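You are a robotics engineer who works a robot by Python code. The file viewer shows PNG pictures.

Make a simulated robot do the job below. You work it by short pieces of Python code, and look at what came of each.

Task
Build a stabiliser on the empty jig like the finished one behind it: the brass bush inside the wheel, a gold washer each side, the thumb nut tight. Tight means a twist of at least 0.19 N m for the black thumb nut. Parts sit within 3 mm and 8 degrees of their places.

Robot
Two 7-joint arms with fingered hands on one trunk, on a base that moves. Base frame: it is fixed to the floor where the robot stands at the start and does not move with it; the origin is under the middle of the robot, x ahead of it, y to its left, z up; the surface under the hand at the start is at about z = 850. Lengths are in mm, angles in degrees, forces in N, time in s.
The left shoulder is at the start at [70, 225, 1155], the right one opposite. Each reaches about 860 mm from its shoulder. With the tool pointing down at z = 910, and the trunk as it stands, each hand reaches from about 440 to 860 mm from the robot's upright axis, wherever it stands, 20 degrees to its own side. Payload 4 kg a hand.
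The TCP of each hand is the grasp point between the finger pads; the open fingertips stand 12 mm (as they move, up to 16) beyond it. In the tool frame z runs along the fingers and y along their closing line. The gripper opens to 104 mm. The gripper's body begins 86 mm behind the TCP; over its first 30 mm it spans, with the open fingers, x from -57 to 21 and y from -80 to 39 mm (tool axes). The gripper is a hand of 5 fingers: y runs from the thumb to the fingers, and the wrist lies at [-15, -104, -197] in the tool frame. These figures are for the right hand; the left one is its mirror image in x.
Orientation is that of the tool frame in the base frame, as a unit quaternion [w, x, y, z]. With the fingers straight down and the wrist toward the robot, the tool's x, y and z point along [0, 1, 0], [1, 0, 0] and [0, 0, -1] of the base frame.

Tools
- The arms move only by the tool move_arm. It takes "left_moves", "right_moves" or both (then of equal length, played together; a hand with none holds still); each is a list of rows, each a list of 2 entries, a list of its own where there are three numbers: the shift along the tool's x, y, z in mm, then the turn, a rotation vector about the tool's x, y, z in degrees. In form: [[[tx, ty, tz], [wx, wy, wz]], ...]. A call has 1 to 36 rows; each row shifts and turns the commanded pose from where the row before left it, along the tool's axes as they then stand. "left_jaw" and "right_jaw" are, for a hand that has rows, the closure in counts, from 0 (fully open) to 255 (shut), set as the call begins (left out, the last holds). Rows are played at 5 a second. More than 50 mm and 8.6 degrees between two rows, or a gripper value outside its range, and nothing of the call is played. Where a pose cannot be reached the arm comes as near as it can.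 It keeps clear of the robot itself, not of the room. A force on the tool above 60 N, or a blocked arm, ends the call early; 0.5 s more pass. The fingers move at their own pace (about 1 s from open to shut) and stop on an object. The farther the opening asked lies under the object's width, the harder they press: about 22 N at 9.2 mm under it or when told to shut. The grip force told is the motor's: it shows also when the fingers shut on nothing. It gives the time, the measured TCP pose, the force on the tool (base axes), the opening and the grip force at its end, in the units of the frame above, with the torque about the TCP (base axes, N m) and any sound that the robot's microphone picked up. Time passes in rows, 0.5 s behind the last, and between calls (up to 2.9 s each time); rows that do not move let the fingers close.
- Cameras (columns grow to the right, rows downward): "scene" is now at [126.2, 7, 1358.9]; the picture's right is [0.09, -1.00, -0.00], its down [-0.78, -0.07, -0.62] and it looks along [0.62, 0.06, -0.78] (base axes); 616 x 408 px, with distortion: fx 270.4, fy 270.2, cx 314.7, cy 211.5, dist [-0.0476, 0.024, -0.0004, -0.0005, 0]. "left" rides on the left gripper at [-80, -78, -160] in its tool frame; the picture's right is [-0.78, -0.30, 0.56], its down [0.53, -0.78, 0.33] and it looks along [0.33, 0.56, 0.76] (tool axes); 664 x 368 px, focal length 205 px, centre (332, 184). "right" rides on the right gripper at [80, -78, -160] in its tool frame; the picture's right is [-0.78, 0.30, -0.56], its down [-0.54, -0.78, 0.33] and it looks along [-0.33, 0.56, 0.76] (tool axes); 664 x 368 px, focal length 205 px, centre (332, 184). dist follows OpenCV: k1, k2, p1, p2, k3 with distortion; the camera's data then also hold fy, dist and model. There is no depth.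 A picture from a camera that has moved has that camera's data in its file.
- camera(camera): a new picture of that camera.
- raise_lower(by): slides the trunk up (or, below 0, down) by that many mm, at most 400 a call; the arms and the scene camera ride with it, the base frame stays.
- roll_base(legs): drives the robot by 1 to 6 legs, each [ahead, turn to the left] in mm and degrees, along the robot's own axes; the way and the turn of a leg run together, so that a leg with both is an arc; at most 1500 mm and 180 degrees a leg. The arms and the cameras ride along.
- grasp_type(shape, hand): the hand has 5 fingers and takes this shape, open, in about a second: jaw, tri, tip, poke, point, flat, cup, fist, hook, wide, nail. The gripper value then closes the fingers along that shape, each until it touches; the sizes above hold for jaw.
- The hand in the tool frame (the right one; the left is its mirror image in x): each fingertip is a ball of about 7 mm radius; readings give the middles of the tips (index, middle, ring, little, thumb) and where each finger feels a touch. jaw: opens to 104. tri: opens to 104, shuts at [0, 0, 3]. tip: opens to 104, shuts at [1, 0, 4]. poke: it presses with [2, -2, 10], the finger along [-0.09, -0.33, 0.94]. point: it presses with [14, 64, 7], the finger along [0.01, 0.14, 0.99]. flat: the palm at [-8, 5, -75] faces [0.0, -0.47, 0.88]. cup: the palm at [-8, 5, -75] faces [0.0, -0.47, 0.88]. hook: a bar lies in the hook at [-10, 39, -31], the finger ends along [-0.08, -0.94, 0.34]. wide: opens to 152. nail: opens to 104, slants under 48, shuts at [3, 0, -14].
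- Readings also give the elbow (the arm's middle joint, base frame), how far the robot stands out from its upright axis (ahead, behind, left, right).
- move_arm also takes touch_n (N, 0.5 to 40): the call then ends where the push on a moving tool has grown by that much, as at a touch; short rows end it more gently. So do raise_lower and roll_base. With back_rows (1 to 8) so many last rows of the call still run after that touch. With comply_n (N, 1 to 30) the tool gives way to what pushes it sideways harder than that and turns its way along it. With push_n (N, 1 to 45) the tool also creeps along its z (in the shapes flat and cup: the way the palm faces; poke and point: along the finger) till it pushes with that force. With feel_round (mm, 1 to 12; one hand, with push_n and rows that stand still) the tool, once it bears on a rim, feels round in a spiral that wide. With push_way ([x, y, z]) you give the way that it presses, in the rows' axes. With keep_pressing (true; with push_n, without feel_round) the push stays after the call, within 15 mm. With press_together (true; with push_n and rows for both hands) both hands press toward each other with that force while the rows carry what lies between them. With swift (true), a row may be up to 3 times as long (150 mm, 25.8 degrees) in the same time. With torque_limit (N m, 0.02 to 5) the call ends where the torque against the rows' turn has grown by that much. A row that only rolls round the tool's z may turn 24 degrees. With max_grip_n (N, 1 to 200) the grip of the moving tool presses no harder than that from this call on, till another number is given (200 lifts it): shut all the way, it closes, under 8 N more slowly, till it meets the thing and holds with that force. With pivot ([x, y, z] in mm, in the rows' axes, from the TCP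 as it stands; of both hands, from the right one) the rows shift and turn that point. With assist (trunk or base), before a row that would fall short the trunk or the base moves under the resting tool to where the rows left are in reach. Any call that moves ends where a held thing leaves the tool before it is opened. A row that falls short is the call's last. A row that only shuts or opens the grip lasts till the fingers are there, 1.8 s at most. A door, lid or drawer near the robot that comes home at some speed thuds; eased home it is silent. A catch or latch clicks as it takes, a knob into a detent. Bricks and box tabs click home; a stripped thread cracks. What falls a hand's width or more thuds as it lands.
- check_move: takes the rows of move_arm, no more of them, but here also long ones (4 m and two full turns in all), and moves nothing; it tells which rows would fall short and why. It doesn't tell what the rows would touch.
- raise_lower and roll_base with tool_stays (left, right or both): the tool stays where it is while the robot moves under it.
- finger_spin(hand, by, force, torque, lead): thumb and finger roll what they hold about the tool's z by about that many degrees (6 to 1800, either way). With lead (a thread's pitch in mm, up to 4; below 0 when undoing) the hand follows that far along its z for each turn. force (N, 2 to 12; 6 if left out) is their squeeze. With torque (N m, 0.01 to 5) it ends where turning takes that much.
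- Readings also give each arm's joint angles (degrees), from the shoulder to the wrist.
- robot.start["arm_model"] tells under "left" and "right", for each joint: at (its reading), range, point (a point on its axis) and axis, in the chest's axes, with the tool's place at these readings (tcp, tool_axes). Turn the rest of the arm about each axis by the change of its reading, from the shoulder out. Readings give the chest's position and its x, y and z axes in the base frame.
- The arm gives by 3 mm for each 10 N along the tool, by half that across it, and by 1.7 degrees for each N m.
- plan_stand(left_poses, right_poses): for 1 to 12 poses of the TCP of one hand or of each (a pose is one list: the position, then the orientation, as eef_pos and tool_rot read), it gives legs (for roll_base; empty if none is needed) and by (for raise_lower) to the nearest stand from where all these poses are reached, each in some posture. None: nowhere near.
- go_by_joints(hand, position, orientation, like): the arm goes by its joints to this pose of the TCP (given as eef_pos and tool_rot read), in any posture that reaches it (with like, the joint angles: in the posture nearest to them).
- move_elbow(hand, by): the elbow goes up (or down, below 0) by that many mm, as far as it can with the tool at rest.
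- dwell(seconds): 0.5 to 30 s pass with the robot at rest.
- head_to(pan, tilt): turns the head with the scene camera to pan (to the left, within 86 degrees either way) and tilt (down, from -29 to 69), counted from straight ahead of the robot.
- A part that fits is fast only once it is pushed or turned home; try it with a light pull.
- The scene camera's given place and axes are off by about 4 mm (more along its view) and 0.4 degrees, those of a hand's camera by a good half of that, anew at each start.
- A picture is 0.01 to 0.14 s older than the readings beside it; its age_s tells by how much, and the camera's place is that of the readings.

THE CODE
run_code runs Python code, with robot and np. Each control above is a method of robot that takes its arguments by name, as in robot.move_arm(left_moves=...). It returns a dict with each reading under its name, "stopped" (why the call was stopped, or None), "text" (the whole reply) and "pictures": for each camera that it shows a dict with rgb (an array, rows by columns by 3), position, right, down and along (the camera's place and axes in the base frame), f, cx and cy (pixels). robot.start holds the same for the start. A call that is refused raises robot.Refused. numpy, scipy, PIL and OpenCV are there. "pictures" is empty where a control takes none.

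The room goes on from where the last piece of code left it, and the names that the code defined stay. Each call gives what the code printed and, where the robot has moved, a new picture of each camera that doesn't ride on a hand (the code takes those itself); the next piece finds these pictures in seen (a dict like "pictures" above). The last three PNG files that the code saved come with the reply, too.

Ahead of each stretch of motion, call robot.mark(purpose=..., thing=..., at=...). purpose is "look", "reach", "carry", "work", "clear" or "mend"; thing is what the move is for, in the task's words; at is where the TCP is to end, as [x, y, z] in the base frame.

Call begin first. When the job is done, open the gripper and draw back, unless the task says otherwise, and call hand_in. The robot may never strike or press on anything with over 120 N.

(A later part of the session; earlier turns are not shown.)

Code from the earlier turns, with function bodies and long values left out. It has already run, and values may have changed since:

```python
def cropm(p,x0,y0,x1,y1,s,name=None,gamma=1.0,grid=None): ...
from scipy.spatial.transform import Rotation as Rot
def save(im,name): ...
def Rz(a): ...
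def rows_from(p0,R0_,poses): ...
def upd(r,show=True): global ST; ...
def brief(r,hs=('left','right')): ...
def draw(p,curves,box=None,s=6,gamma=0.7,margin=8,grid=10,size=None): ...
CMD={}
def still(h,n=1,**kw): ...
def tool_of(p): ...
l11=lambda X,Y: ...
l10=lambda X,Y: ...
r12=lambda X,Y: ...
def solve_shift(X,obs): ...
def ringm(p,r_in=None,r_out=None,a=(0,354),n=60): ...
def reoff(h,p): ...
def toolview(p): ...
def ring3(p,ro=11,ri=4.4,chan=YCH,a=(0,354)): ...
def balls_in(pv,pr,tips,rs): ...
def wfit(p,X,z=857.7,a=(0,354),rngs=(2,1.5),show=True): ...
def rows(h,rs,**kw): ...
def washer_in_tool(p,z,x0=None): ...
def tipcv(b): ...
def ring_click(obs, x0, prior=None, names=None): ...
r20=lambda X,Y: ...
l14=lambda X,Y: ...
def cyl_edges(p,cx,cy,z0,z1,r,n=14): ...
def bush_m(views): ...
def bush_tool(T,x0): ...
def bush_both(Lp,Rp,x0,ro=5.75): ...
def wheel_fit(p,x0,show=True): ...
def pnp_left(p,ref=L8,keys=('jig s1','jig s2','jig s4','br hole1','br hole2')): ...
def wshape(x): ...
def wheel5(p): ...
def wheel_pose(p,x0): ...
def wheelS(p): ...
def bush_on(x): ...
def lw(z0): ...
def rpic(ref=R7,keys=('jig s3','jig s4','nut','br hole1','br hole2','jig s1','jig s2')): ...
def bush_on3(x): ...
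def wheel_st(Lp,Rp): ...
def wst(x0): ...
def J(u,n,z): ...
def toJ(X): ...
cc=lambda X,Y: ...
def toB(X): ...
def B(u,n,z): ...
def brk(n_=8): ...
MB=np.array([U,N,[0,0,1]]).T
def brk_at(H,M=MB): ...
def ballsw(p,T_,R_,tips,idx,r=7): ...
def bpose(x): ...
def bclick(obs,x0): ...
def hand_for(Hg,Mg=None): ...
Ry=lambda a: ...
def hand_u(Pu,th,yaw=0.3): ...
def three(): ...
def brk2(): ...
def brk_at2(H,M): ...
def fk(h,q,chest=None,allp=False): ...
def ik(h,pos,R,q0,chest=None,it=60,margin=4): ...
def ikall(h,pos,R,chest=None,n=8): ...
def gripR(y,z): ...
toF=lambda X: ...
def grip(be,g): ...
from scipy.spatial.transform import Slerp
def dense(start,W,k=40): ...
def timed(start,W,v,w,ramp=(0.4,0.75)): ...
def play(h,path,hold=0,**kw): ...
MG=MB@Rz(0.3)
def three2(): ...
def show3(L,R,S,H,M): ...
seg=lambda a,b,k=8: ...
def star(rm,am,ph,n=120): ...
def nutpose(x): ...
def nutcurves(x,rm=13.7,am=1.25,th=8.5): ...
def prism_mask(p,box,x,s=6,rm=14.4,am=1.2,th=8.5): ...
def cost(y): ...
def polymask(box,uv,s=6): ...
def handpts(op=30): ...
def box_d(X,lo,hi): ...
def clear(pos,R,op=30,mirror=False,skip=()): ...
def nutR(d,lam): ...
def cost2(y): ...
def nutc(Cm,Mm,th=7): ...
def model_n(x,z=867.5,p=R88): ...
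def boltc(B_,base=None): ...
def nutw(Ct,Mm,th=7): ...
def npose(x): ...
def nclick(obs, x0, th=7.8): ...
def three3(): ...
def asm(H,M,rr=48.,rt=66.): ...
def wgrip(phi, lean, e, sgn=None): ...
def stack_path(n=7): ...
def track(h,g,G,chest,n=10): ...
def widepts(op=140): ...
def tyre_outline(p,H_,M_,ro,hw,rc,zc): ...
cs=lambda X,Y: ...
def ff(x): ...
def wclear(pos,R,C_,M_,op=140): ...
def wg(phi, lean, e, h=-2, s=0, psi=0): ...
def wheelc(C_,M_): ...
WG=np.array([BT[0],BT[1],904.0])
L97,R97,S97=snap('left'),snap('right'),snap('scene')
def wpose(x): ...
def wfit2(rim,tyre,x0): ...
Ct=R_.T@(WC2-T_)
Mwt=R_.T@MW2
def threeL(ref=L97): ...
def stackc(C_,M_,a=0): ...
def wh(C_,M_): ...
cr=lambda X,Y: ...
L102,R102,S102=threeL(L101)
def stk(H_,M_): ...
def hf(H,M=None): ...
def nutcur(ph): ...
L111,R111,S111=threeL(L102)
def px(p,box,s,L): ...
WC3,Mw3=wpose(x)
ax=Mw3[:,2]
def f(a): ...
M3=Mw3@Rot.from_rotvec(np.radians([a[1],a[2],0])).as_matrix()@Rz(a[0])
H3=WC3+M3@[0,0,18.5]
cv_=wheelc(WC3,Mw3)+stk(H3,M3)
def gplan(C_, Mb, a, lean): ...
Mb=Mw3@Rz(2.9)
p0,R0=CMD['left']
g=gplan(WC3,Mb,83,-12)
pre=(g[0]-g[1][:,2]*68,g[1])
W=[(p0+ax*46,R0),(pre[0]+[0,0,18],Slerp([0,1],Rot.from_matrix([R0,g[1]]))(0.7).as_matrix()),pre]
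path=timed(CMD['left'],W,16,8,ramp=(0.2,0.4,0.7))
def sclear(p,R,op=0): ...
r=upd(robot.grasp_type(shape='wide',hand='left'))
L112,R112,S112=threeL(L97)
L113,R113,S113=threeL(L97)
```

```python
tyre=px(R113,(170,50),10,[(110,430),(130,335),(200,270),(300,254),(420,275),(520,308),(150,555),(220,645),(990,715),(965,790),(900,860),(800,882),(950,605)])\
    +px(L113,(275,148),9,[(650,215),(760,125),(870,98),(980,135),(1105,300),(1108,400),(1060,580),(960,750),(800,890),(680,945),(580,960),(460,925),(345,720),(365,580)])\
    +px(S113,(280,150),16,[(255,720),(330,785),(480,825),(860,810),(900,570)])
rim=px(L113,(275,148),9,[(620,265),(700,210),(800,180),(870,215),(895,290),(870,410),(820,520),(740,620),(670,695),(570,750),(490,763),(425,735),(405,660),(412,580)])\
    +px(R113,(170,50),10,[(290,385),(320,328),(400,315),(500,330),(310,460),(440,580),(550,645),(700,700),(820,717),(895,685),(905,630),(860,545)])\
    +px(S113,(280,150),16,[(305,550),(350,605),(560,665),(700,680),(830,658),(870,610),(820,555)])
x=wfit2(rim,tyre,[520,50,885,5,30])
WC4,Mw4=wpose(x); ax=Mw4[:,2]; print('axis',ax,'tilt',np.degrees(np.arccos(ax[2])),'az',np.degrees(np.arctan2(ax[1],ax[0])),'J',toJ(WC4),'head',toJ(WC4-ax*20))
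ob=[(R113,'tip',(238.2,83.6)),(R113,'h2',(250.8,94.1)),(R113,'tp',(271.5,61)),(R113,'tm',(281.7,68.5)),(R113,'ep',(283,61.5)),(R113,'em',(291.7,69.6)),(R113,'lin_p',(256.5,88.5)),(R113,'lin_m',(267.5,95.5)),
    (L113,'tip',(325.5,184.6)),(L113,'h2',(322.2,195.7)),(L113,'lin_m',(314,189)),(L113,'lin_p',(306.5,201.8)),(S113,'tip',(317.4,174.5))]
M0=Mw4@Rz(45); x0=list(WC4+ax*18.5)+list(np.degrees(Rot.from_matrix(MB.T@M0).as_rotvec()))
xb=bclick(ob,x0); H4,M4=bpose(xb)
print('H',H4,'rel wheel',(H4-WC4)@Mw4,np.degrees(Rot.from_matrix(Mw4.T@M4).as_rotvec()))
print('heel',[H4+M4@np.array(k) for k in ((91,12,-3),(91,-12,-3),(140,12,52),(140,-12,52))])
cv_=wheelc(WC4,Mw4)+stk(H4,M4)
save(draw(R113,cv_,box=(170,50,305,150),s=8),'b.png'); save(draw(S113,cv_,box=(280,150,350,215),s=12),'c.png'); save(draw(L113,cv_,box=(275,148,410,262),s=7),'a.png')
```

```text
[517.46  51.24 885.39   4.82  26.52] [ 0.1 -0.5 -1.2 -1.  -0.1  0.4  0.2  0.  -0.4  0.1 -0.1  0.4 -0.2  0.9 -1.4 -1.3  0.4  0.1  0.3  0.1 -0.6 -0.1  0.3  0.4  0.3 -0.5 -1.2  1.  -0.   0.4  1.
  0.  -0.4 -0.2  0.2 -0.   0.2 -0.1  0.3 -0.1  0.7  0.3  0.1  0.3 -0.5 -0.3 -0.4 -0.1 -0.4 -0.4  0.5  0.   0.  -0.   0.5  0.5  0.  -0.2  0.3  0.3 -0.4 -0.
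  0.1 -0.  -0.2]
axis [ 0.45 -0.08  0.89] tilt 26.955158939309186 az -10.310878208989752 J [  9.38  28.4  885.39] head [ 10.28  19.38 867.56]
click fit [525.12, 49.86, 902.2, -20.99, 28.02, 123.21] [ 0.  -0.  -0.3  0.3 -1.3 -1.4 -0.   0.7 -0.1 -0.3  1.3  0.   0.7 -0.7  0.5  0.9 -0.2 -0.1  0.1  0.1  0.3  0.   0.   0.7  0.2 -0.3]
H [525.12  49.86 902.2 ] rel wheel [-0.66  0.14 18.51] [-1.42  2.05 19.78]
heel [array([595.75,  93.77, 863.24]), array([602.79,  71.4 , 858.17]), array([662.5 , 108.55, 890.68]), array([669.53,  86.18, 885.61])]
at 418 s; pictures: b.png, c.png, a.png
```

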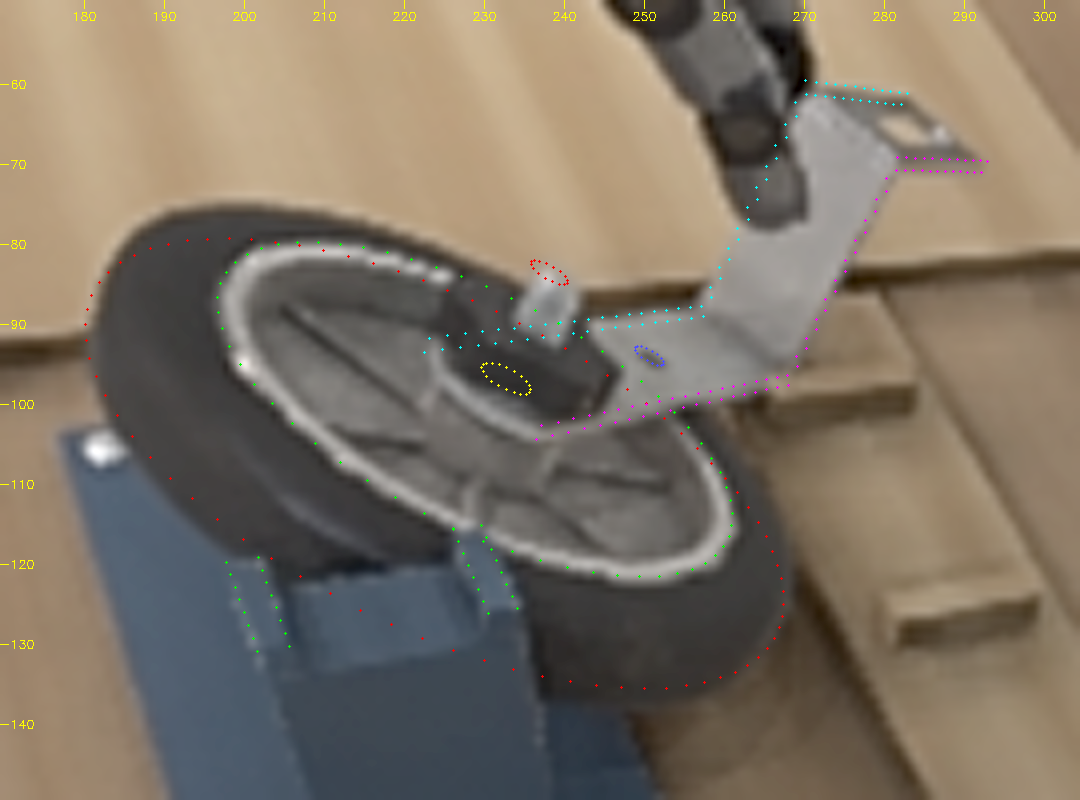

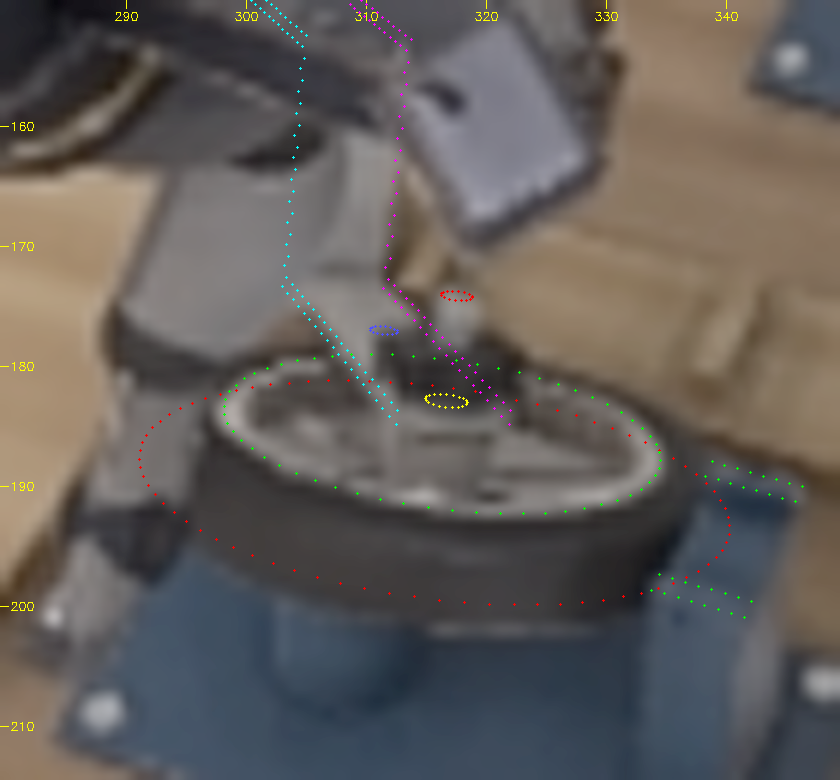

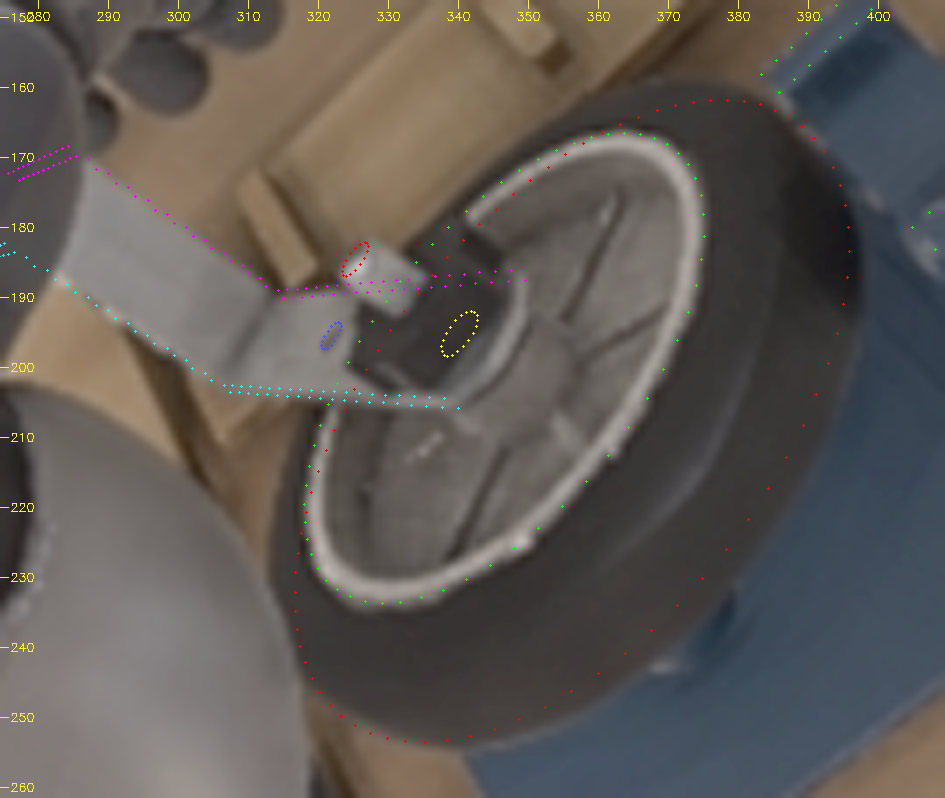

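```python
Mb=Mw4@Rz(19.8)
reoff('left',L113)
p0,R0=CMD['left']
for a in (55,62,70):
  for lean in (-12,):
    g=gplan(WC4,Mb,a,lean); pre=(g[0]-g[1][:,2]*50,g[1])
    W=[(p0*0.5+pre[0]*0.5+[0,0,16],Slerp([0,1],Rot.from_matrix([R0,g[1]]))(0.5).as_matrix()),(pre[0]+[0,0,12],Slerp([0,1],Rot.from_matrix([R0,g[1]]))(0.95).as_matrix()),pre,g]
    path=timed(CMD['left'],W,20,8)
    t=robot.check_move(left_moves=rows_from(*CMD['left'],path))['text']
    print(a,lean,'g',np.round(g[0],1),'z',np.round(g[1][:,2],2),len(path),t[:60].replace('\n',' '))
    print('    ',wclear(*g,WC4,Mb,144))
    cl=[wclear(p,R,WC4,Mb,146) for p,R in path]
    print('    path min',{k:min(c_[k][0] for c_ in cl) for k in cl[0]})
```

```text
tool [492.46  67.39 930.86] reading [493.5  67.9 930.5] rot err [-0.15 -0.01 -0.15]
55 -12 g [521.9  49.4 879. ] z [-0.26  0.03 -0.97] 18 every row is in reach left fingertips at the last pose, as n
     {'post': (11.9, 11), 'plate': (27.6, 1), 'bench': (25.2, 1), 'lboard': (18.9, 1), 'bboard': (45.1, 0), 'model': (48.4, 24), 'upper': (54.6, 3), 'riser': (49.5, 2), 'lower': (32.6, 2), 'nut': (22.0, 17), 'tyre': (9.9, 5)}
    path min {'post': 12.2, 'plate': 28.6, 'bench': 25.8, 'lboard': 19.2, 'bboard': 45.3, 'model': 48.4, 'upper': 35.3, 'riser': 35.3, 'lower': 33.5, 'nut': 22.0, 'tyre': 10.9}
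62 -12 g [522.2  50.2 878.9] z [-0.25  0.05 -0.97] 18 every row is in reach left fingertips at the last pose, as n
     {'post': (20.6, 11), 'plate': (23.7, 12), 'bench': (28.4, 12), 'lboard': (23.0, 1), 'bboard': (39.4, 11), 'model': (41.3, 24), 'upper': (61.2, 3), 'riser': (58.0, 2), 'lower': (37.6, 2), 'nut': (21.7, 17), 'tyre': (9.9, 5)}
    path min {'post': 19.0, 'plate': 24.4, 'bench': 29.0, 'lboard': 23.5, 'bboard': 39.4, 'model': 41.3, 'upper': 36.9, 'riser': 36.9, 'lower': 38.1, 'nut': 21.7, 'tyre': 10.9}
70 -12 g [522.3  51.2 879. ] z [-0.25  0.08 -0.96] 19 every row is in reach left fingertips at the last pose, as n
     {'post': (30.2, 11), 'plate': (22.4, 12), 'bench': (23.3, 12), 'lboard': (28.1, 1), 'bboard': (28.5, 11), 'model': (34.6, 24), 'upper': (67.3, 4), 'riser': (66.3, 3), 'lower': (40.5, 3), 'nut': (21.3, 17), 'tyre': (9.9, 5)}
    path min {'post': 16.2, 'plate': 23.1, 'bench': 23.8, 'lboard': 28.7, 'bboard': 28.4, 'model': 34.6, 'upper': 38.4, 'riser': 38.4, 'lower': 40.9, 'nut': 21.3, 'tyre': 10.9}
at 421 s; pictures: scene
```

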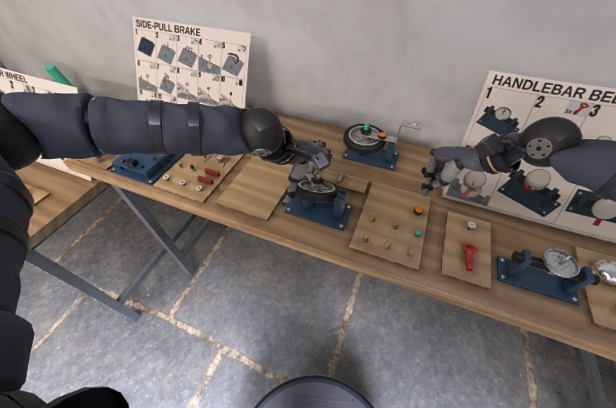

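```python
g=gplan(WC4,Mb,62,-12); pre=(g[0]-g[1][:,2]*42,g[1])
sl=Slerp([0,1],Rot.from_matrix([R0,g[1]]))
W=[(p0*0.5+pre[0]*0.5+[0,0,20],sl(0.5).as_matrix()),(pre[0]+[0,0,16],sl(0.93).as_matrix()),pre]
path=timed(CMD['left'],W,20,8)
cl=[wclear(p,R,WC4,Mb,146) for p,R in path]; print({k:min(c_[k][0] for c_ in cl) for k in cl[0]})
robot.mark(purpose='mend',thing='tipped stabiliser stack (tyre)',at=list(map(float,g[0])))
r=play('left',path,left_jaw=10,max_grip_n=30)
L114,R114,S114=threeL(L97)
T_,R_=tool_of(L114); print('tool',T_,'want',pre[0])
save(draw(R114,cv_,box=(150,20,305,150),s=7),'b.png'); save(draw(L114,cv_[:7],box=(220,80,480,330),s=4),'a.png')
```

```text
{'post': 17.0, 'plate': 66.3, 'bench': 69.6, 'lboard': 63.9, 'bboard': 61.3, 'model': 78.7, 'upper': 37.7, 'riser': 37.7, 'lower': 46.7, 'nut': 25.5, 'tyre': 34.5}
stopped: None
t: 426.0 | left joints allow a turn about the tool's z of: [190.0, 0.0]
left pos [533.8  49.8 919. ] rot [12.84 10.   81.18] F [0.7, 0.3, -0.5] T [0.0, 0.02, -0.02] w 145.6 gf 0.0 wide
   tips [[-5.8, 79.4, -12.0], [11.5, 80.3, -9.9], [26.8, 80.5, -15.4], [45.7, 75.6, -34.4], [0.7, -80.5, -11.4]] q [87.1, -12.3, -101.7, 32.0, 73.5, -114.0, 117.1]
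   meas-cmd [ 1.03  1.81 -0.51]
jig s4 0.99 [-0.8 -0.6  0. ]; 
pnp n 1 [0.45, 0.2, 0.19, 0.02, -0.03, -0.02] rms px 0.09
jig s3 0.95 [-2.8 -1.2  0. ]; 

pnp n 1 [1.96, 1.04, -0.54, 0.03, -0.05, -0.02] rms px 0.13
jig s2 0.94 [-0.2  0.4  0. ]; jig s4 0.99 [-0.4 -0.2  0. ]; jig s3 0.99 [0. 0. 0.]; 
pnp n 3 [0.09, -0.01, -0.02, -0.0, -0.01, -0.0] rms px 0.08
tool [535.88  48.23 918.96] want [532.77  47.99 919.51]
at 439 s; pictures: scene, b.png, a.png
```

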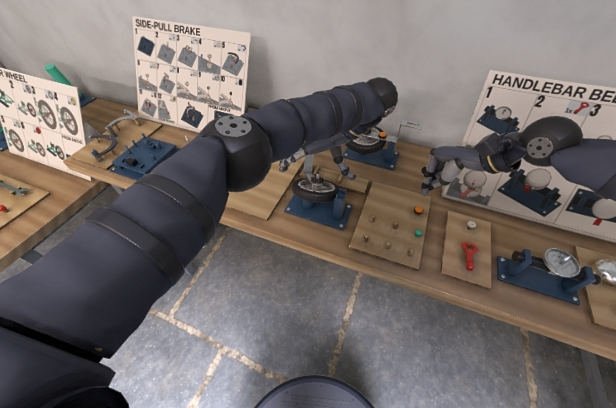

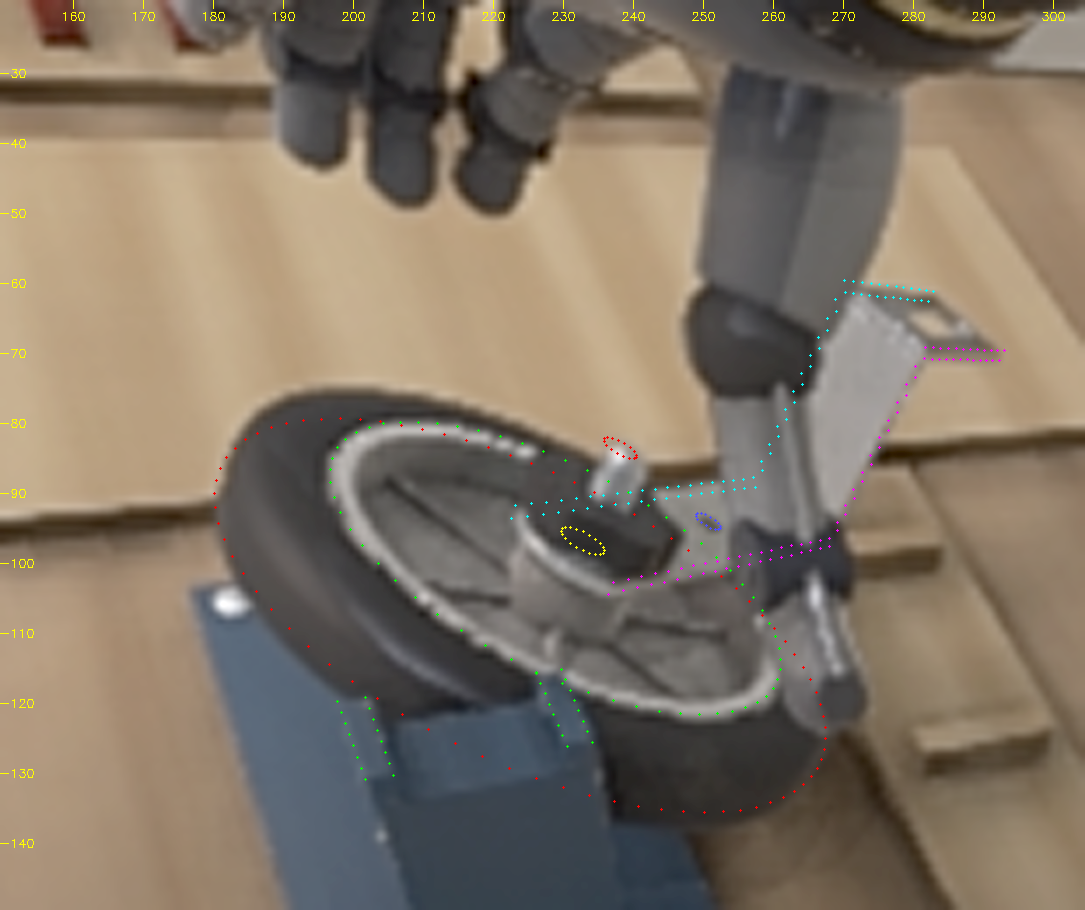

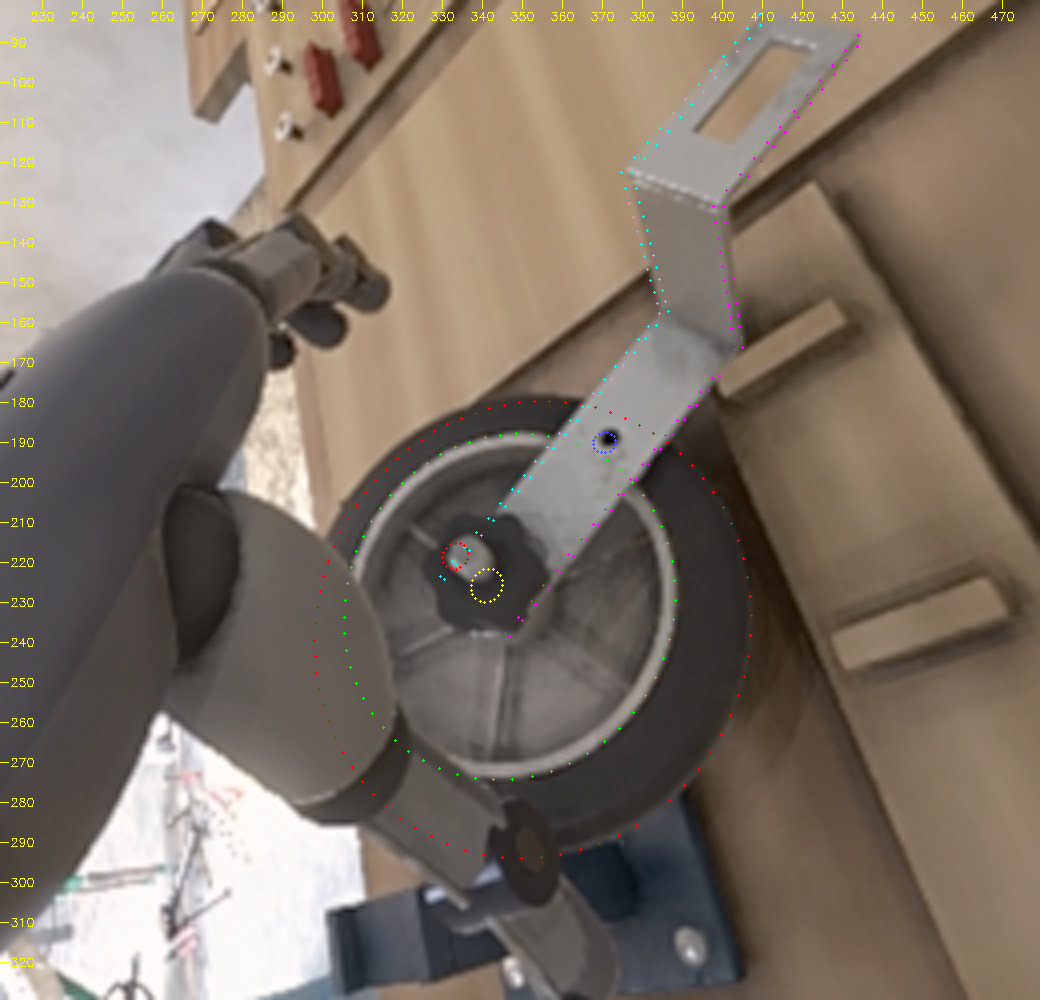

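```python
reoff('left',L114)
r=play('left',timed(CMD['left'],[g],10,4),touch_n=5)
if not r['stopped']:
    r=still('left',5,left_jaw=255,max_grip_n=30)
L115,R115,S115=threeL(L97)
T_,R_=tool_of(L115); print('tool',T_,'want',g[0])
save(draw(R115,cv_,box=(150,20,305,150),s=7),'b.png'); save(draw(L115,cv_[:7],box=(220,60,480,310),s=4),'a.png')
```

```text
tool [535.88  48.23 918.96] reading [533.8  49.8 919. ] rot err [-0.21 -0.22 -0.19]
stopped: None
t: 443.7 | left joints allow a turn about the tool's z of: [190.0, -10.0]
left pos [520.3  49.8 878.4] rot [12.74  9.91 81.07] F [-0.6, 1.0, 0.2] T [-0.01, 0.01, -0.03] w 145.6 gf 0.1 wide
   tips [[-5.8, 79.4, -12.0], [11.5, 80.3, -9.9], [26.8, 80.5, -15.4], [45.7, 75.6, -34.4], [0.7, -80.5, -11.4]] q [83.3, -9.7, -101.5, 38.0, 72.1, -112.4, 122.2]
   meas-cmd [-1.86 -0.45 -0.53]
stopped: None
t: 446.3 | left joints allow a turn about the tool's z of: [190.0, -10.0]
left pos [520.1  47.9 880.7] rot [12.82  9.82 80.84] F [0.0, -0.4, 2.5] T [0.0, -0.04, -0.09] w 117.5 gf 22.0 wide
   tips [[-6.2, 67.7, -2.0], [11.1, 64.6, 1.0], [27.9, 60.9, -1.4], [42.7, 55.0, -17.9], [-2.7, -64.0, -0.8]] q [83.4, -9.8, -101.4, 38.0, 72.1, -112.4, 122.1]
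    left_mean force: [0.21, -0.03, 1.04]
    left_touch: [[-5.6, 60.8, -13.9], [10.6, 59.9, 1.1], [26.0, 56.7, -0.6], [40.2, 45.7, -25.4], [-1.2, -59.2, -16.4]]
jig s4 0.99 [-0.8 -0.4  0. ]; 
pnp n 1 [0.47, 0.12, 0.14, 0.01, -0.03, -0.02] rms px 0.08
jig s3 0.95 [-2.  0.  0.]; 
jig s4 0.91 [-1.4  0.8  0. ]; 
pnp n 2 [1.13, -0.13, -0.43, -0.0, -0.02, 0.03] rms px 0.45
jig s2 0.95 [-0.8  0.2  0. ]; jig s4 0.99 [-0.4 -0.2  0. ]; jig s3 0.99 [-0.2  0.   0. ]; 
pnp n 3 [0.12, 0.0, 0.04, 0.0, -0.02, -0.01] rms px 0.08
tool [522.27  49.5  880.13] want [522.16  50.25 878.93]
at 459 s; pictures: scene, b.png, a.png
```

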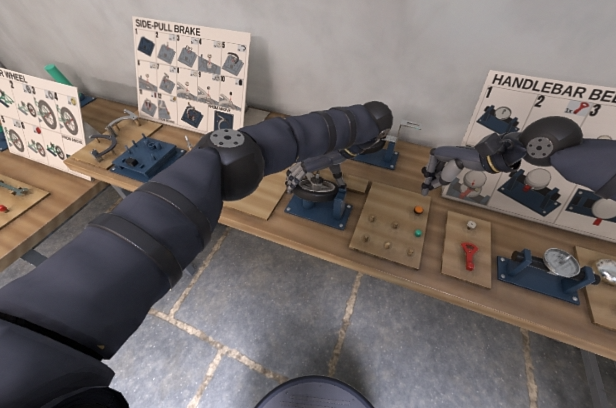

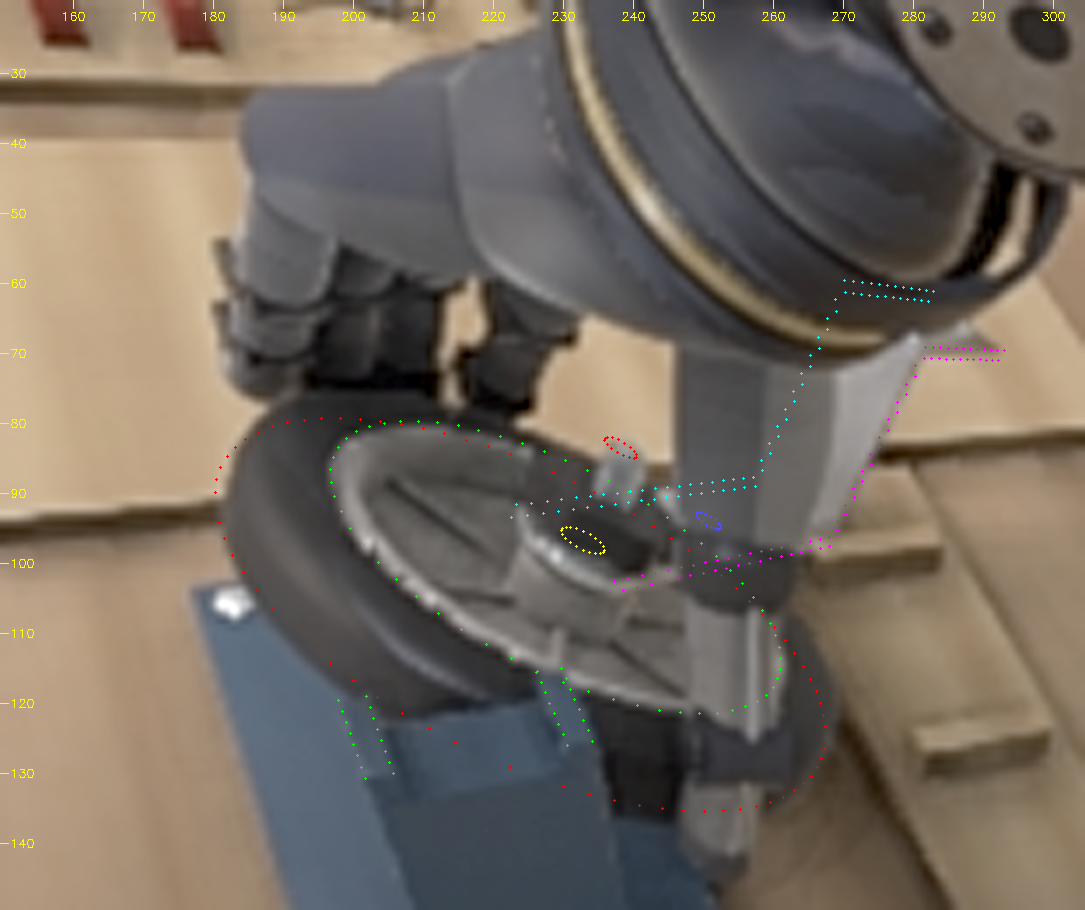

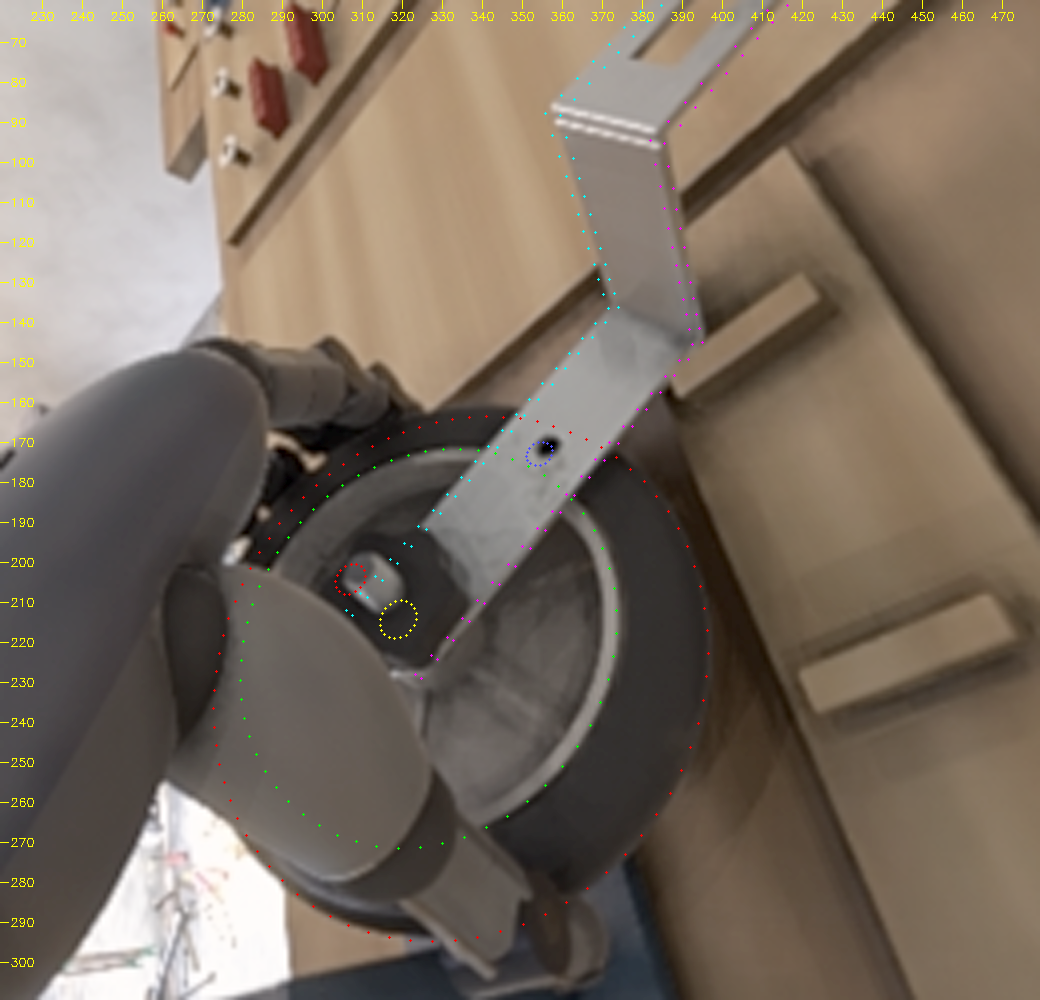

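```python
reoff('left',L115)
T_,R_=tool_of(L115); dR=CMD['left'][1]@R_.T
Ct=R_.T@(WC4+[0.5,0.5,0]-T_); Mwt=R_.T@Mb
def wh(C_,M_): R=M_@Mwt.T; return np.array(C_)-R@Ct,dR@R
rv=Rot.from_matrix(Mw4).as_rotvec()
def Mt_(f,a): return Rot.from_rotvec(rv*f).as_matrix()@Rz(a)
up=-0.022*np.array([0,0,0])
Ws=[(J(6.5,30,898),Mt_(0.85,19.8)),(J(3,24,916),Mt_(0.35,17)),(J(1,12,926),Mt_(0.0,5)),(J(0,3,927),Mt_(0,-25)),(J(0,0,927),Mt_(0,-65)),(J(0,0,927),Mt_(0,-104))]
path=timed(CMD['left'],[wh(*w) for w in Ws],9,7,ramp=(0.25,0.5,0.75))
th=np.linspace(0,2*np.pi,48,endpoint=False)
body=np.vstack([np.c_[r_*np.cos(th),r_*np.sin(th),np.full(48,z_)] for r_,z_ in ((61,0),(58,-8),(52,-11),(44,-12),(30,-5),(14,-13),(7.5,-20))]+[np.array([(u,n,15.5) for u in np.linspace(0,91,12) for n in (-12,12)])])
for p,R in path:
    Rm=dR.T@R; X=p+Rm@Ct+body@(Rm@Mwt).T; Xj=np.array([toJ(x) for x in X])
    dp=np.hypot(np.maximum(0,np.hypot(Xj[:,0],Xj[:,1])-14),np.maximum(0,Xj[:,2]-889)).min(); dq=box_d(Xj,[70,-17,855],[88,18,926]).min()
    print((round(dp),round(dq),wclear(p,R,p+Rm@Ct,Rm@Mwt,118)['post'][0]),end=' ')
print(len(path))
robot.mark(purpose='mend',thing='stabiliser stack back onto the jig',at=list(map(float,wh(WG,MG)[0])))
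r=play('left',path)
L116,R116,S116=threeL(L102)
T_,R_=tool_of(L116); C_=T_+R_@Ct; M_=R_@Mwt; print(toJ(C_),np.degrees(Rot.from_matrix(MB.T@M_).as_rotvec()))
cv_=wheelc(C_,M_)+stk(C_+M_@[0,0,18.5],M_)
save(draw(L116,cv_,box=(270,45,440,300),s=5),'a.png')
save(draw(R116,cv_,box=(135,30,275,185),s=7),'b.png')
save(draw(S116,cv_,box=(275,155,390,235),s=10),'c.png')
```

```text
tool [522.27  49.5  880.13] reading [520.1  47.9 880.7] rot err [-0.07 -0.1  -0.25]
(0, 3, 17.2) (0, 4, 17.7) (1, 5, 18.5) (1, 5, 13.3) (6, 6, 8.9) (11, 7, 1.8) (15, 8, -8.0) (17, 8, -7.3) (17, 9, -5.8) (18, 9, -3.4) (18, 9, 3.1) (18, 9, 12.7) (18, 9, 21.5) (18, 9, 30.1) (18, 9, 38.6) (18, 9, 46.7) (18, 9, 54.6) (18, 9, 62.2) (18, 9, 69.4) (18, 10, 65.0) (18, 10, 58.0) (18, 9, 50.7) (18, 9, 45.0) (18, 9, 41.1) (18, 9, 39.2) 25
stopped: None
t: 466.0 | left joints allow a turn about the tool's z of: [130.0, -180.0]
left pos [486.7  65.1 925. ] rot [-11.87   4.23 -42.01] F [0.2, -0.7, -2.9] T [0.05, 0.0, -0.02] w 99.8 gf 22.4 wide
   tips [[2.0, 67.2, -2.3], [17.7, 59.6, 2.8], [31.3, 54.9, 1.0], [43.1, 49.2, -15.4], [-31.2, -59.9, -1.6]] q [96.4, 38.8, -110.2, 97.6, 93.4, -34.3, 19.1]
    left_touch: [[0.8, 62.0, -8.4], [16.5, 57.3, 2.6], [28.8, 50.8, 1.9], -, [-26.7, -54.5, -14.2]]
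   meas-cmd [-0.48  0.68  0.59]
jig s4 1.0 [-0.8 -0.4  0. ]; 
pnp n 1 [0.47, 0.12, 0.14, 0.01, -0.03, -0.02] rms px 0.08

jig s4 0.99 [-0.2 -1.   0. ]; 
pnp n 1 [0.17, 0.62, -0.18, 0.03, -0.01, 0.01] rms px 0.08
jig s2 0.95 [-0.2  0.2  0. ]; jig s4 0.99 [-0.4 -0.2  0. ]; jig s3 0.98 [ 0.  -0.4  0. ]; 
pnp n 3 [0.09, 0.05, -0.02, 0.01, -0.01, 0.0] rms px 0.08
[ -0.    -2.02 927.04] [ 0.13 -0.35  2.2 ]
at 479 s; pictures: scene, a.png, b.png, c.png
```

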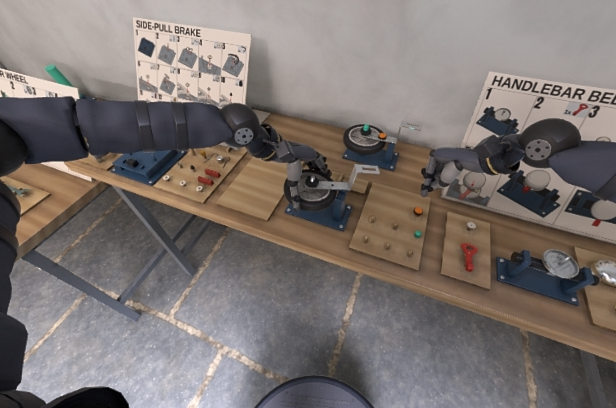

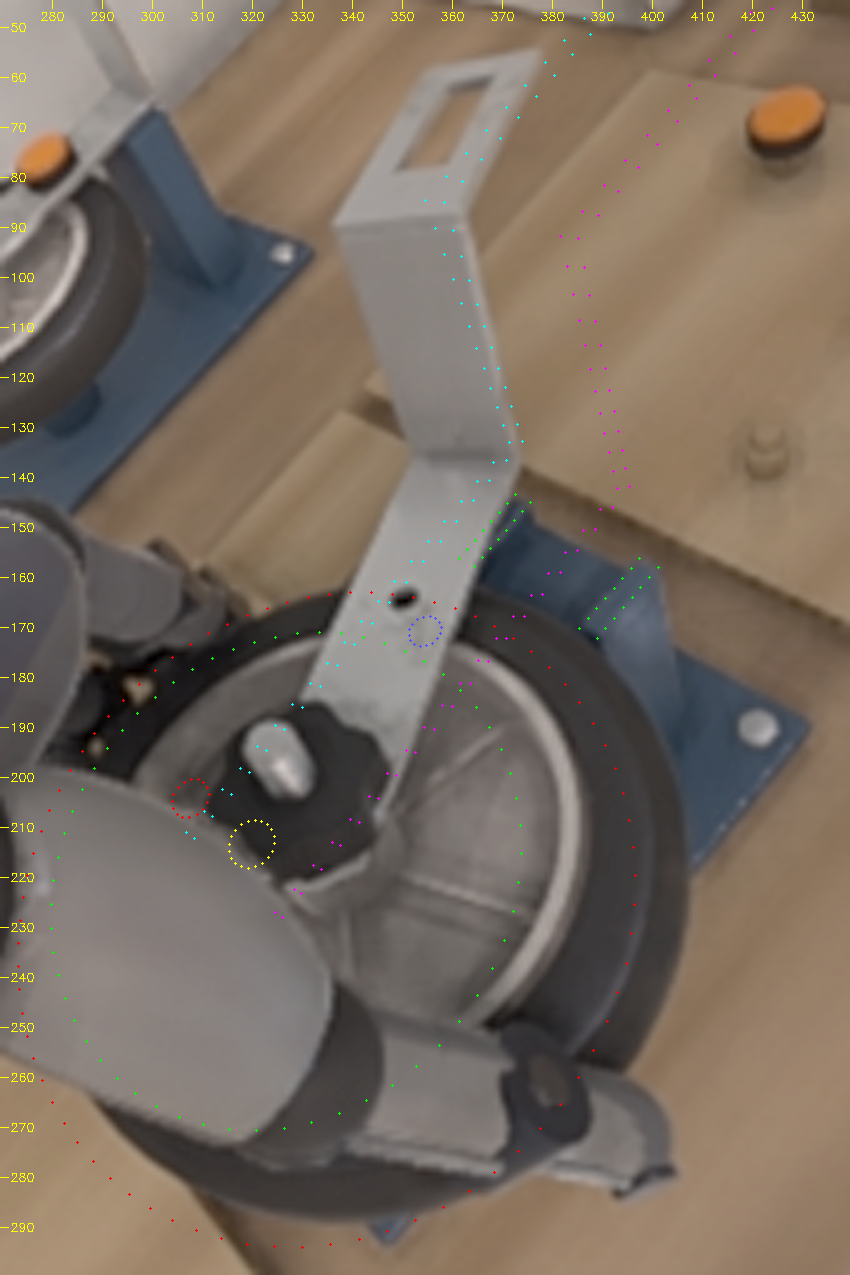

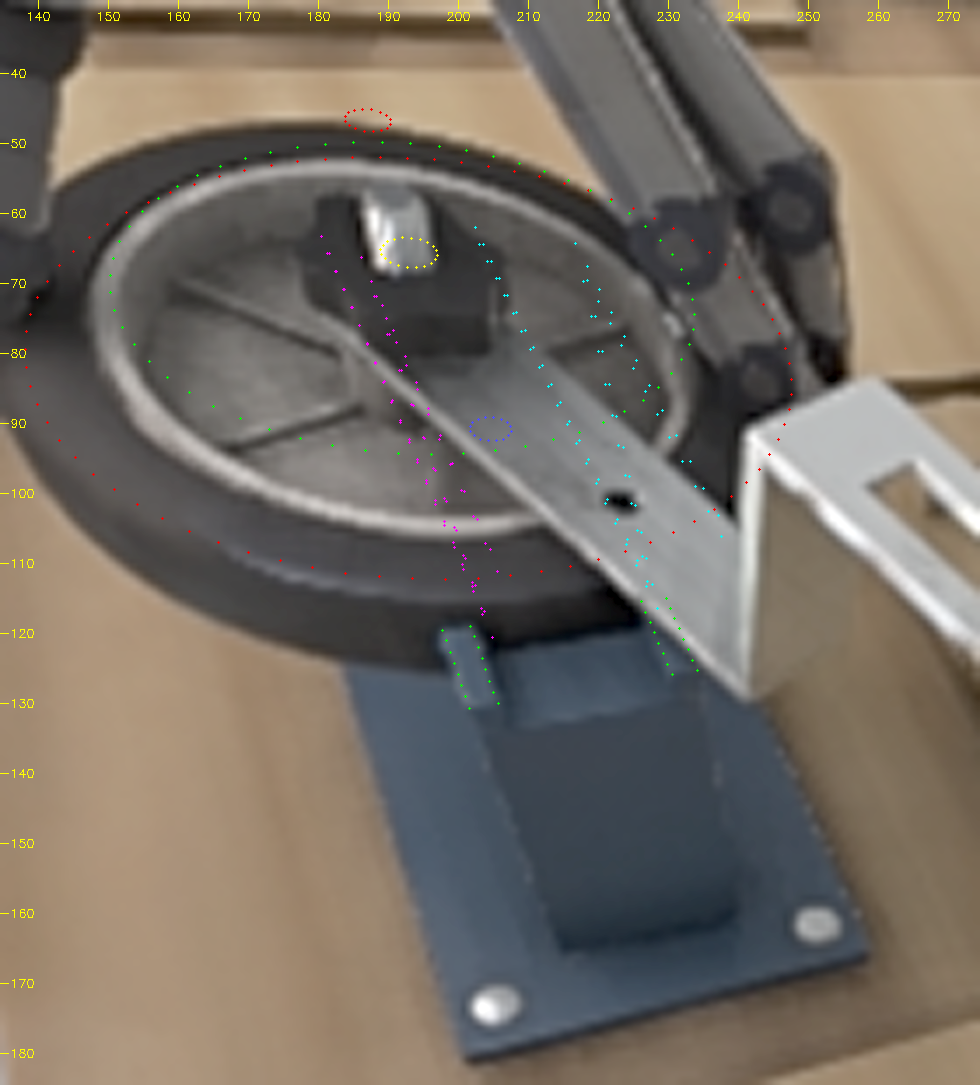

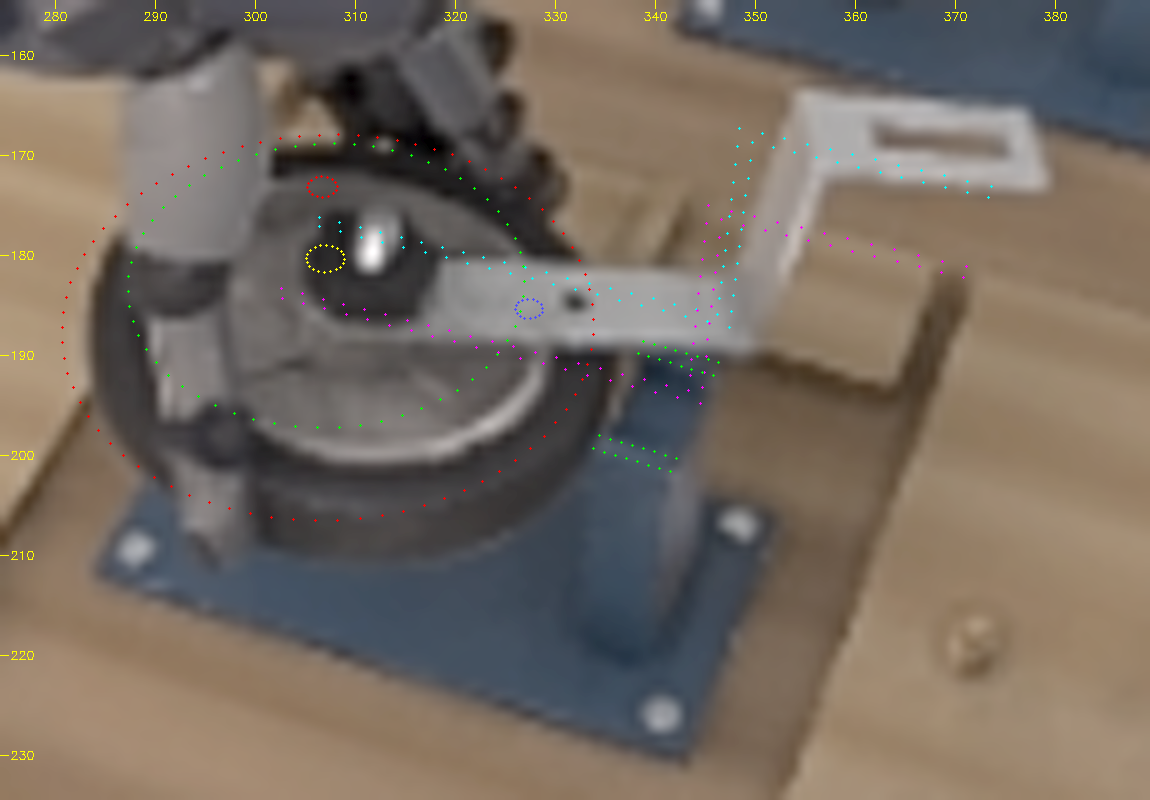

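```python
L117,R117,S117=threeL(L102)
save(cropm(L117,290,48,415,295,5,None,0.6,10),'a.png')
save(cropm(R117,130,40,300,150,8,None,0.6,10),'b.png')
save(cropm(S117,278,158,385,218,12,None,0.6,5),'c.png')
```

```text
jig s4 1.0 [-0.8 -0.4  0. ]; 
pnp n 1 [0.47, 0.12, 0.14, 0.01, -0.03, -0.02] rms px 0.08

jig s4 0.99 [-0.2 -0.8  0. ]; 
pnp n 1 [0.16, 0.48, -0.15, 0.03, -0.01, 0.01] rms px 0.07
jig s2 0.95 [-0.2  0.2  0. ]; jig s4 0.99 [-0.4 -0.2  0. ]; jig s3 0.98 [ 0.  -0.4  0. ]; 
pnp n 3 [0.09, 0.05, -0.02, 0.01, -0.01, 0.0] rms px 0.08
at 493 s; pictures: a.png, b.png, c.png
```

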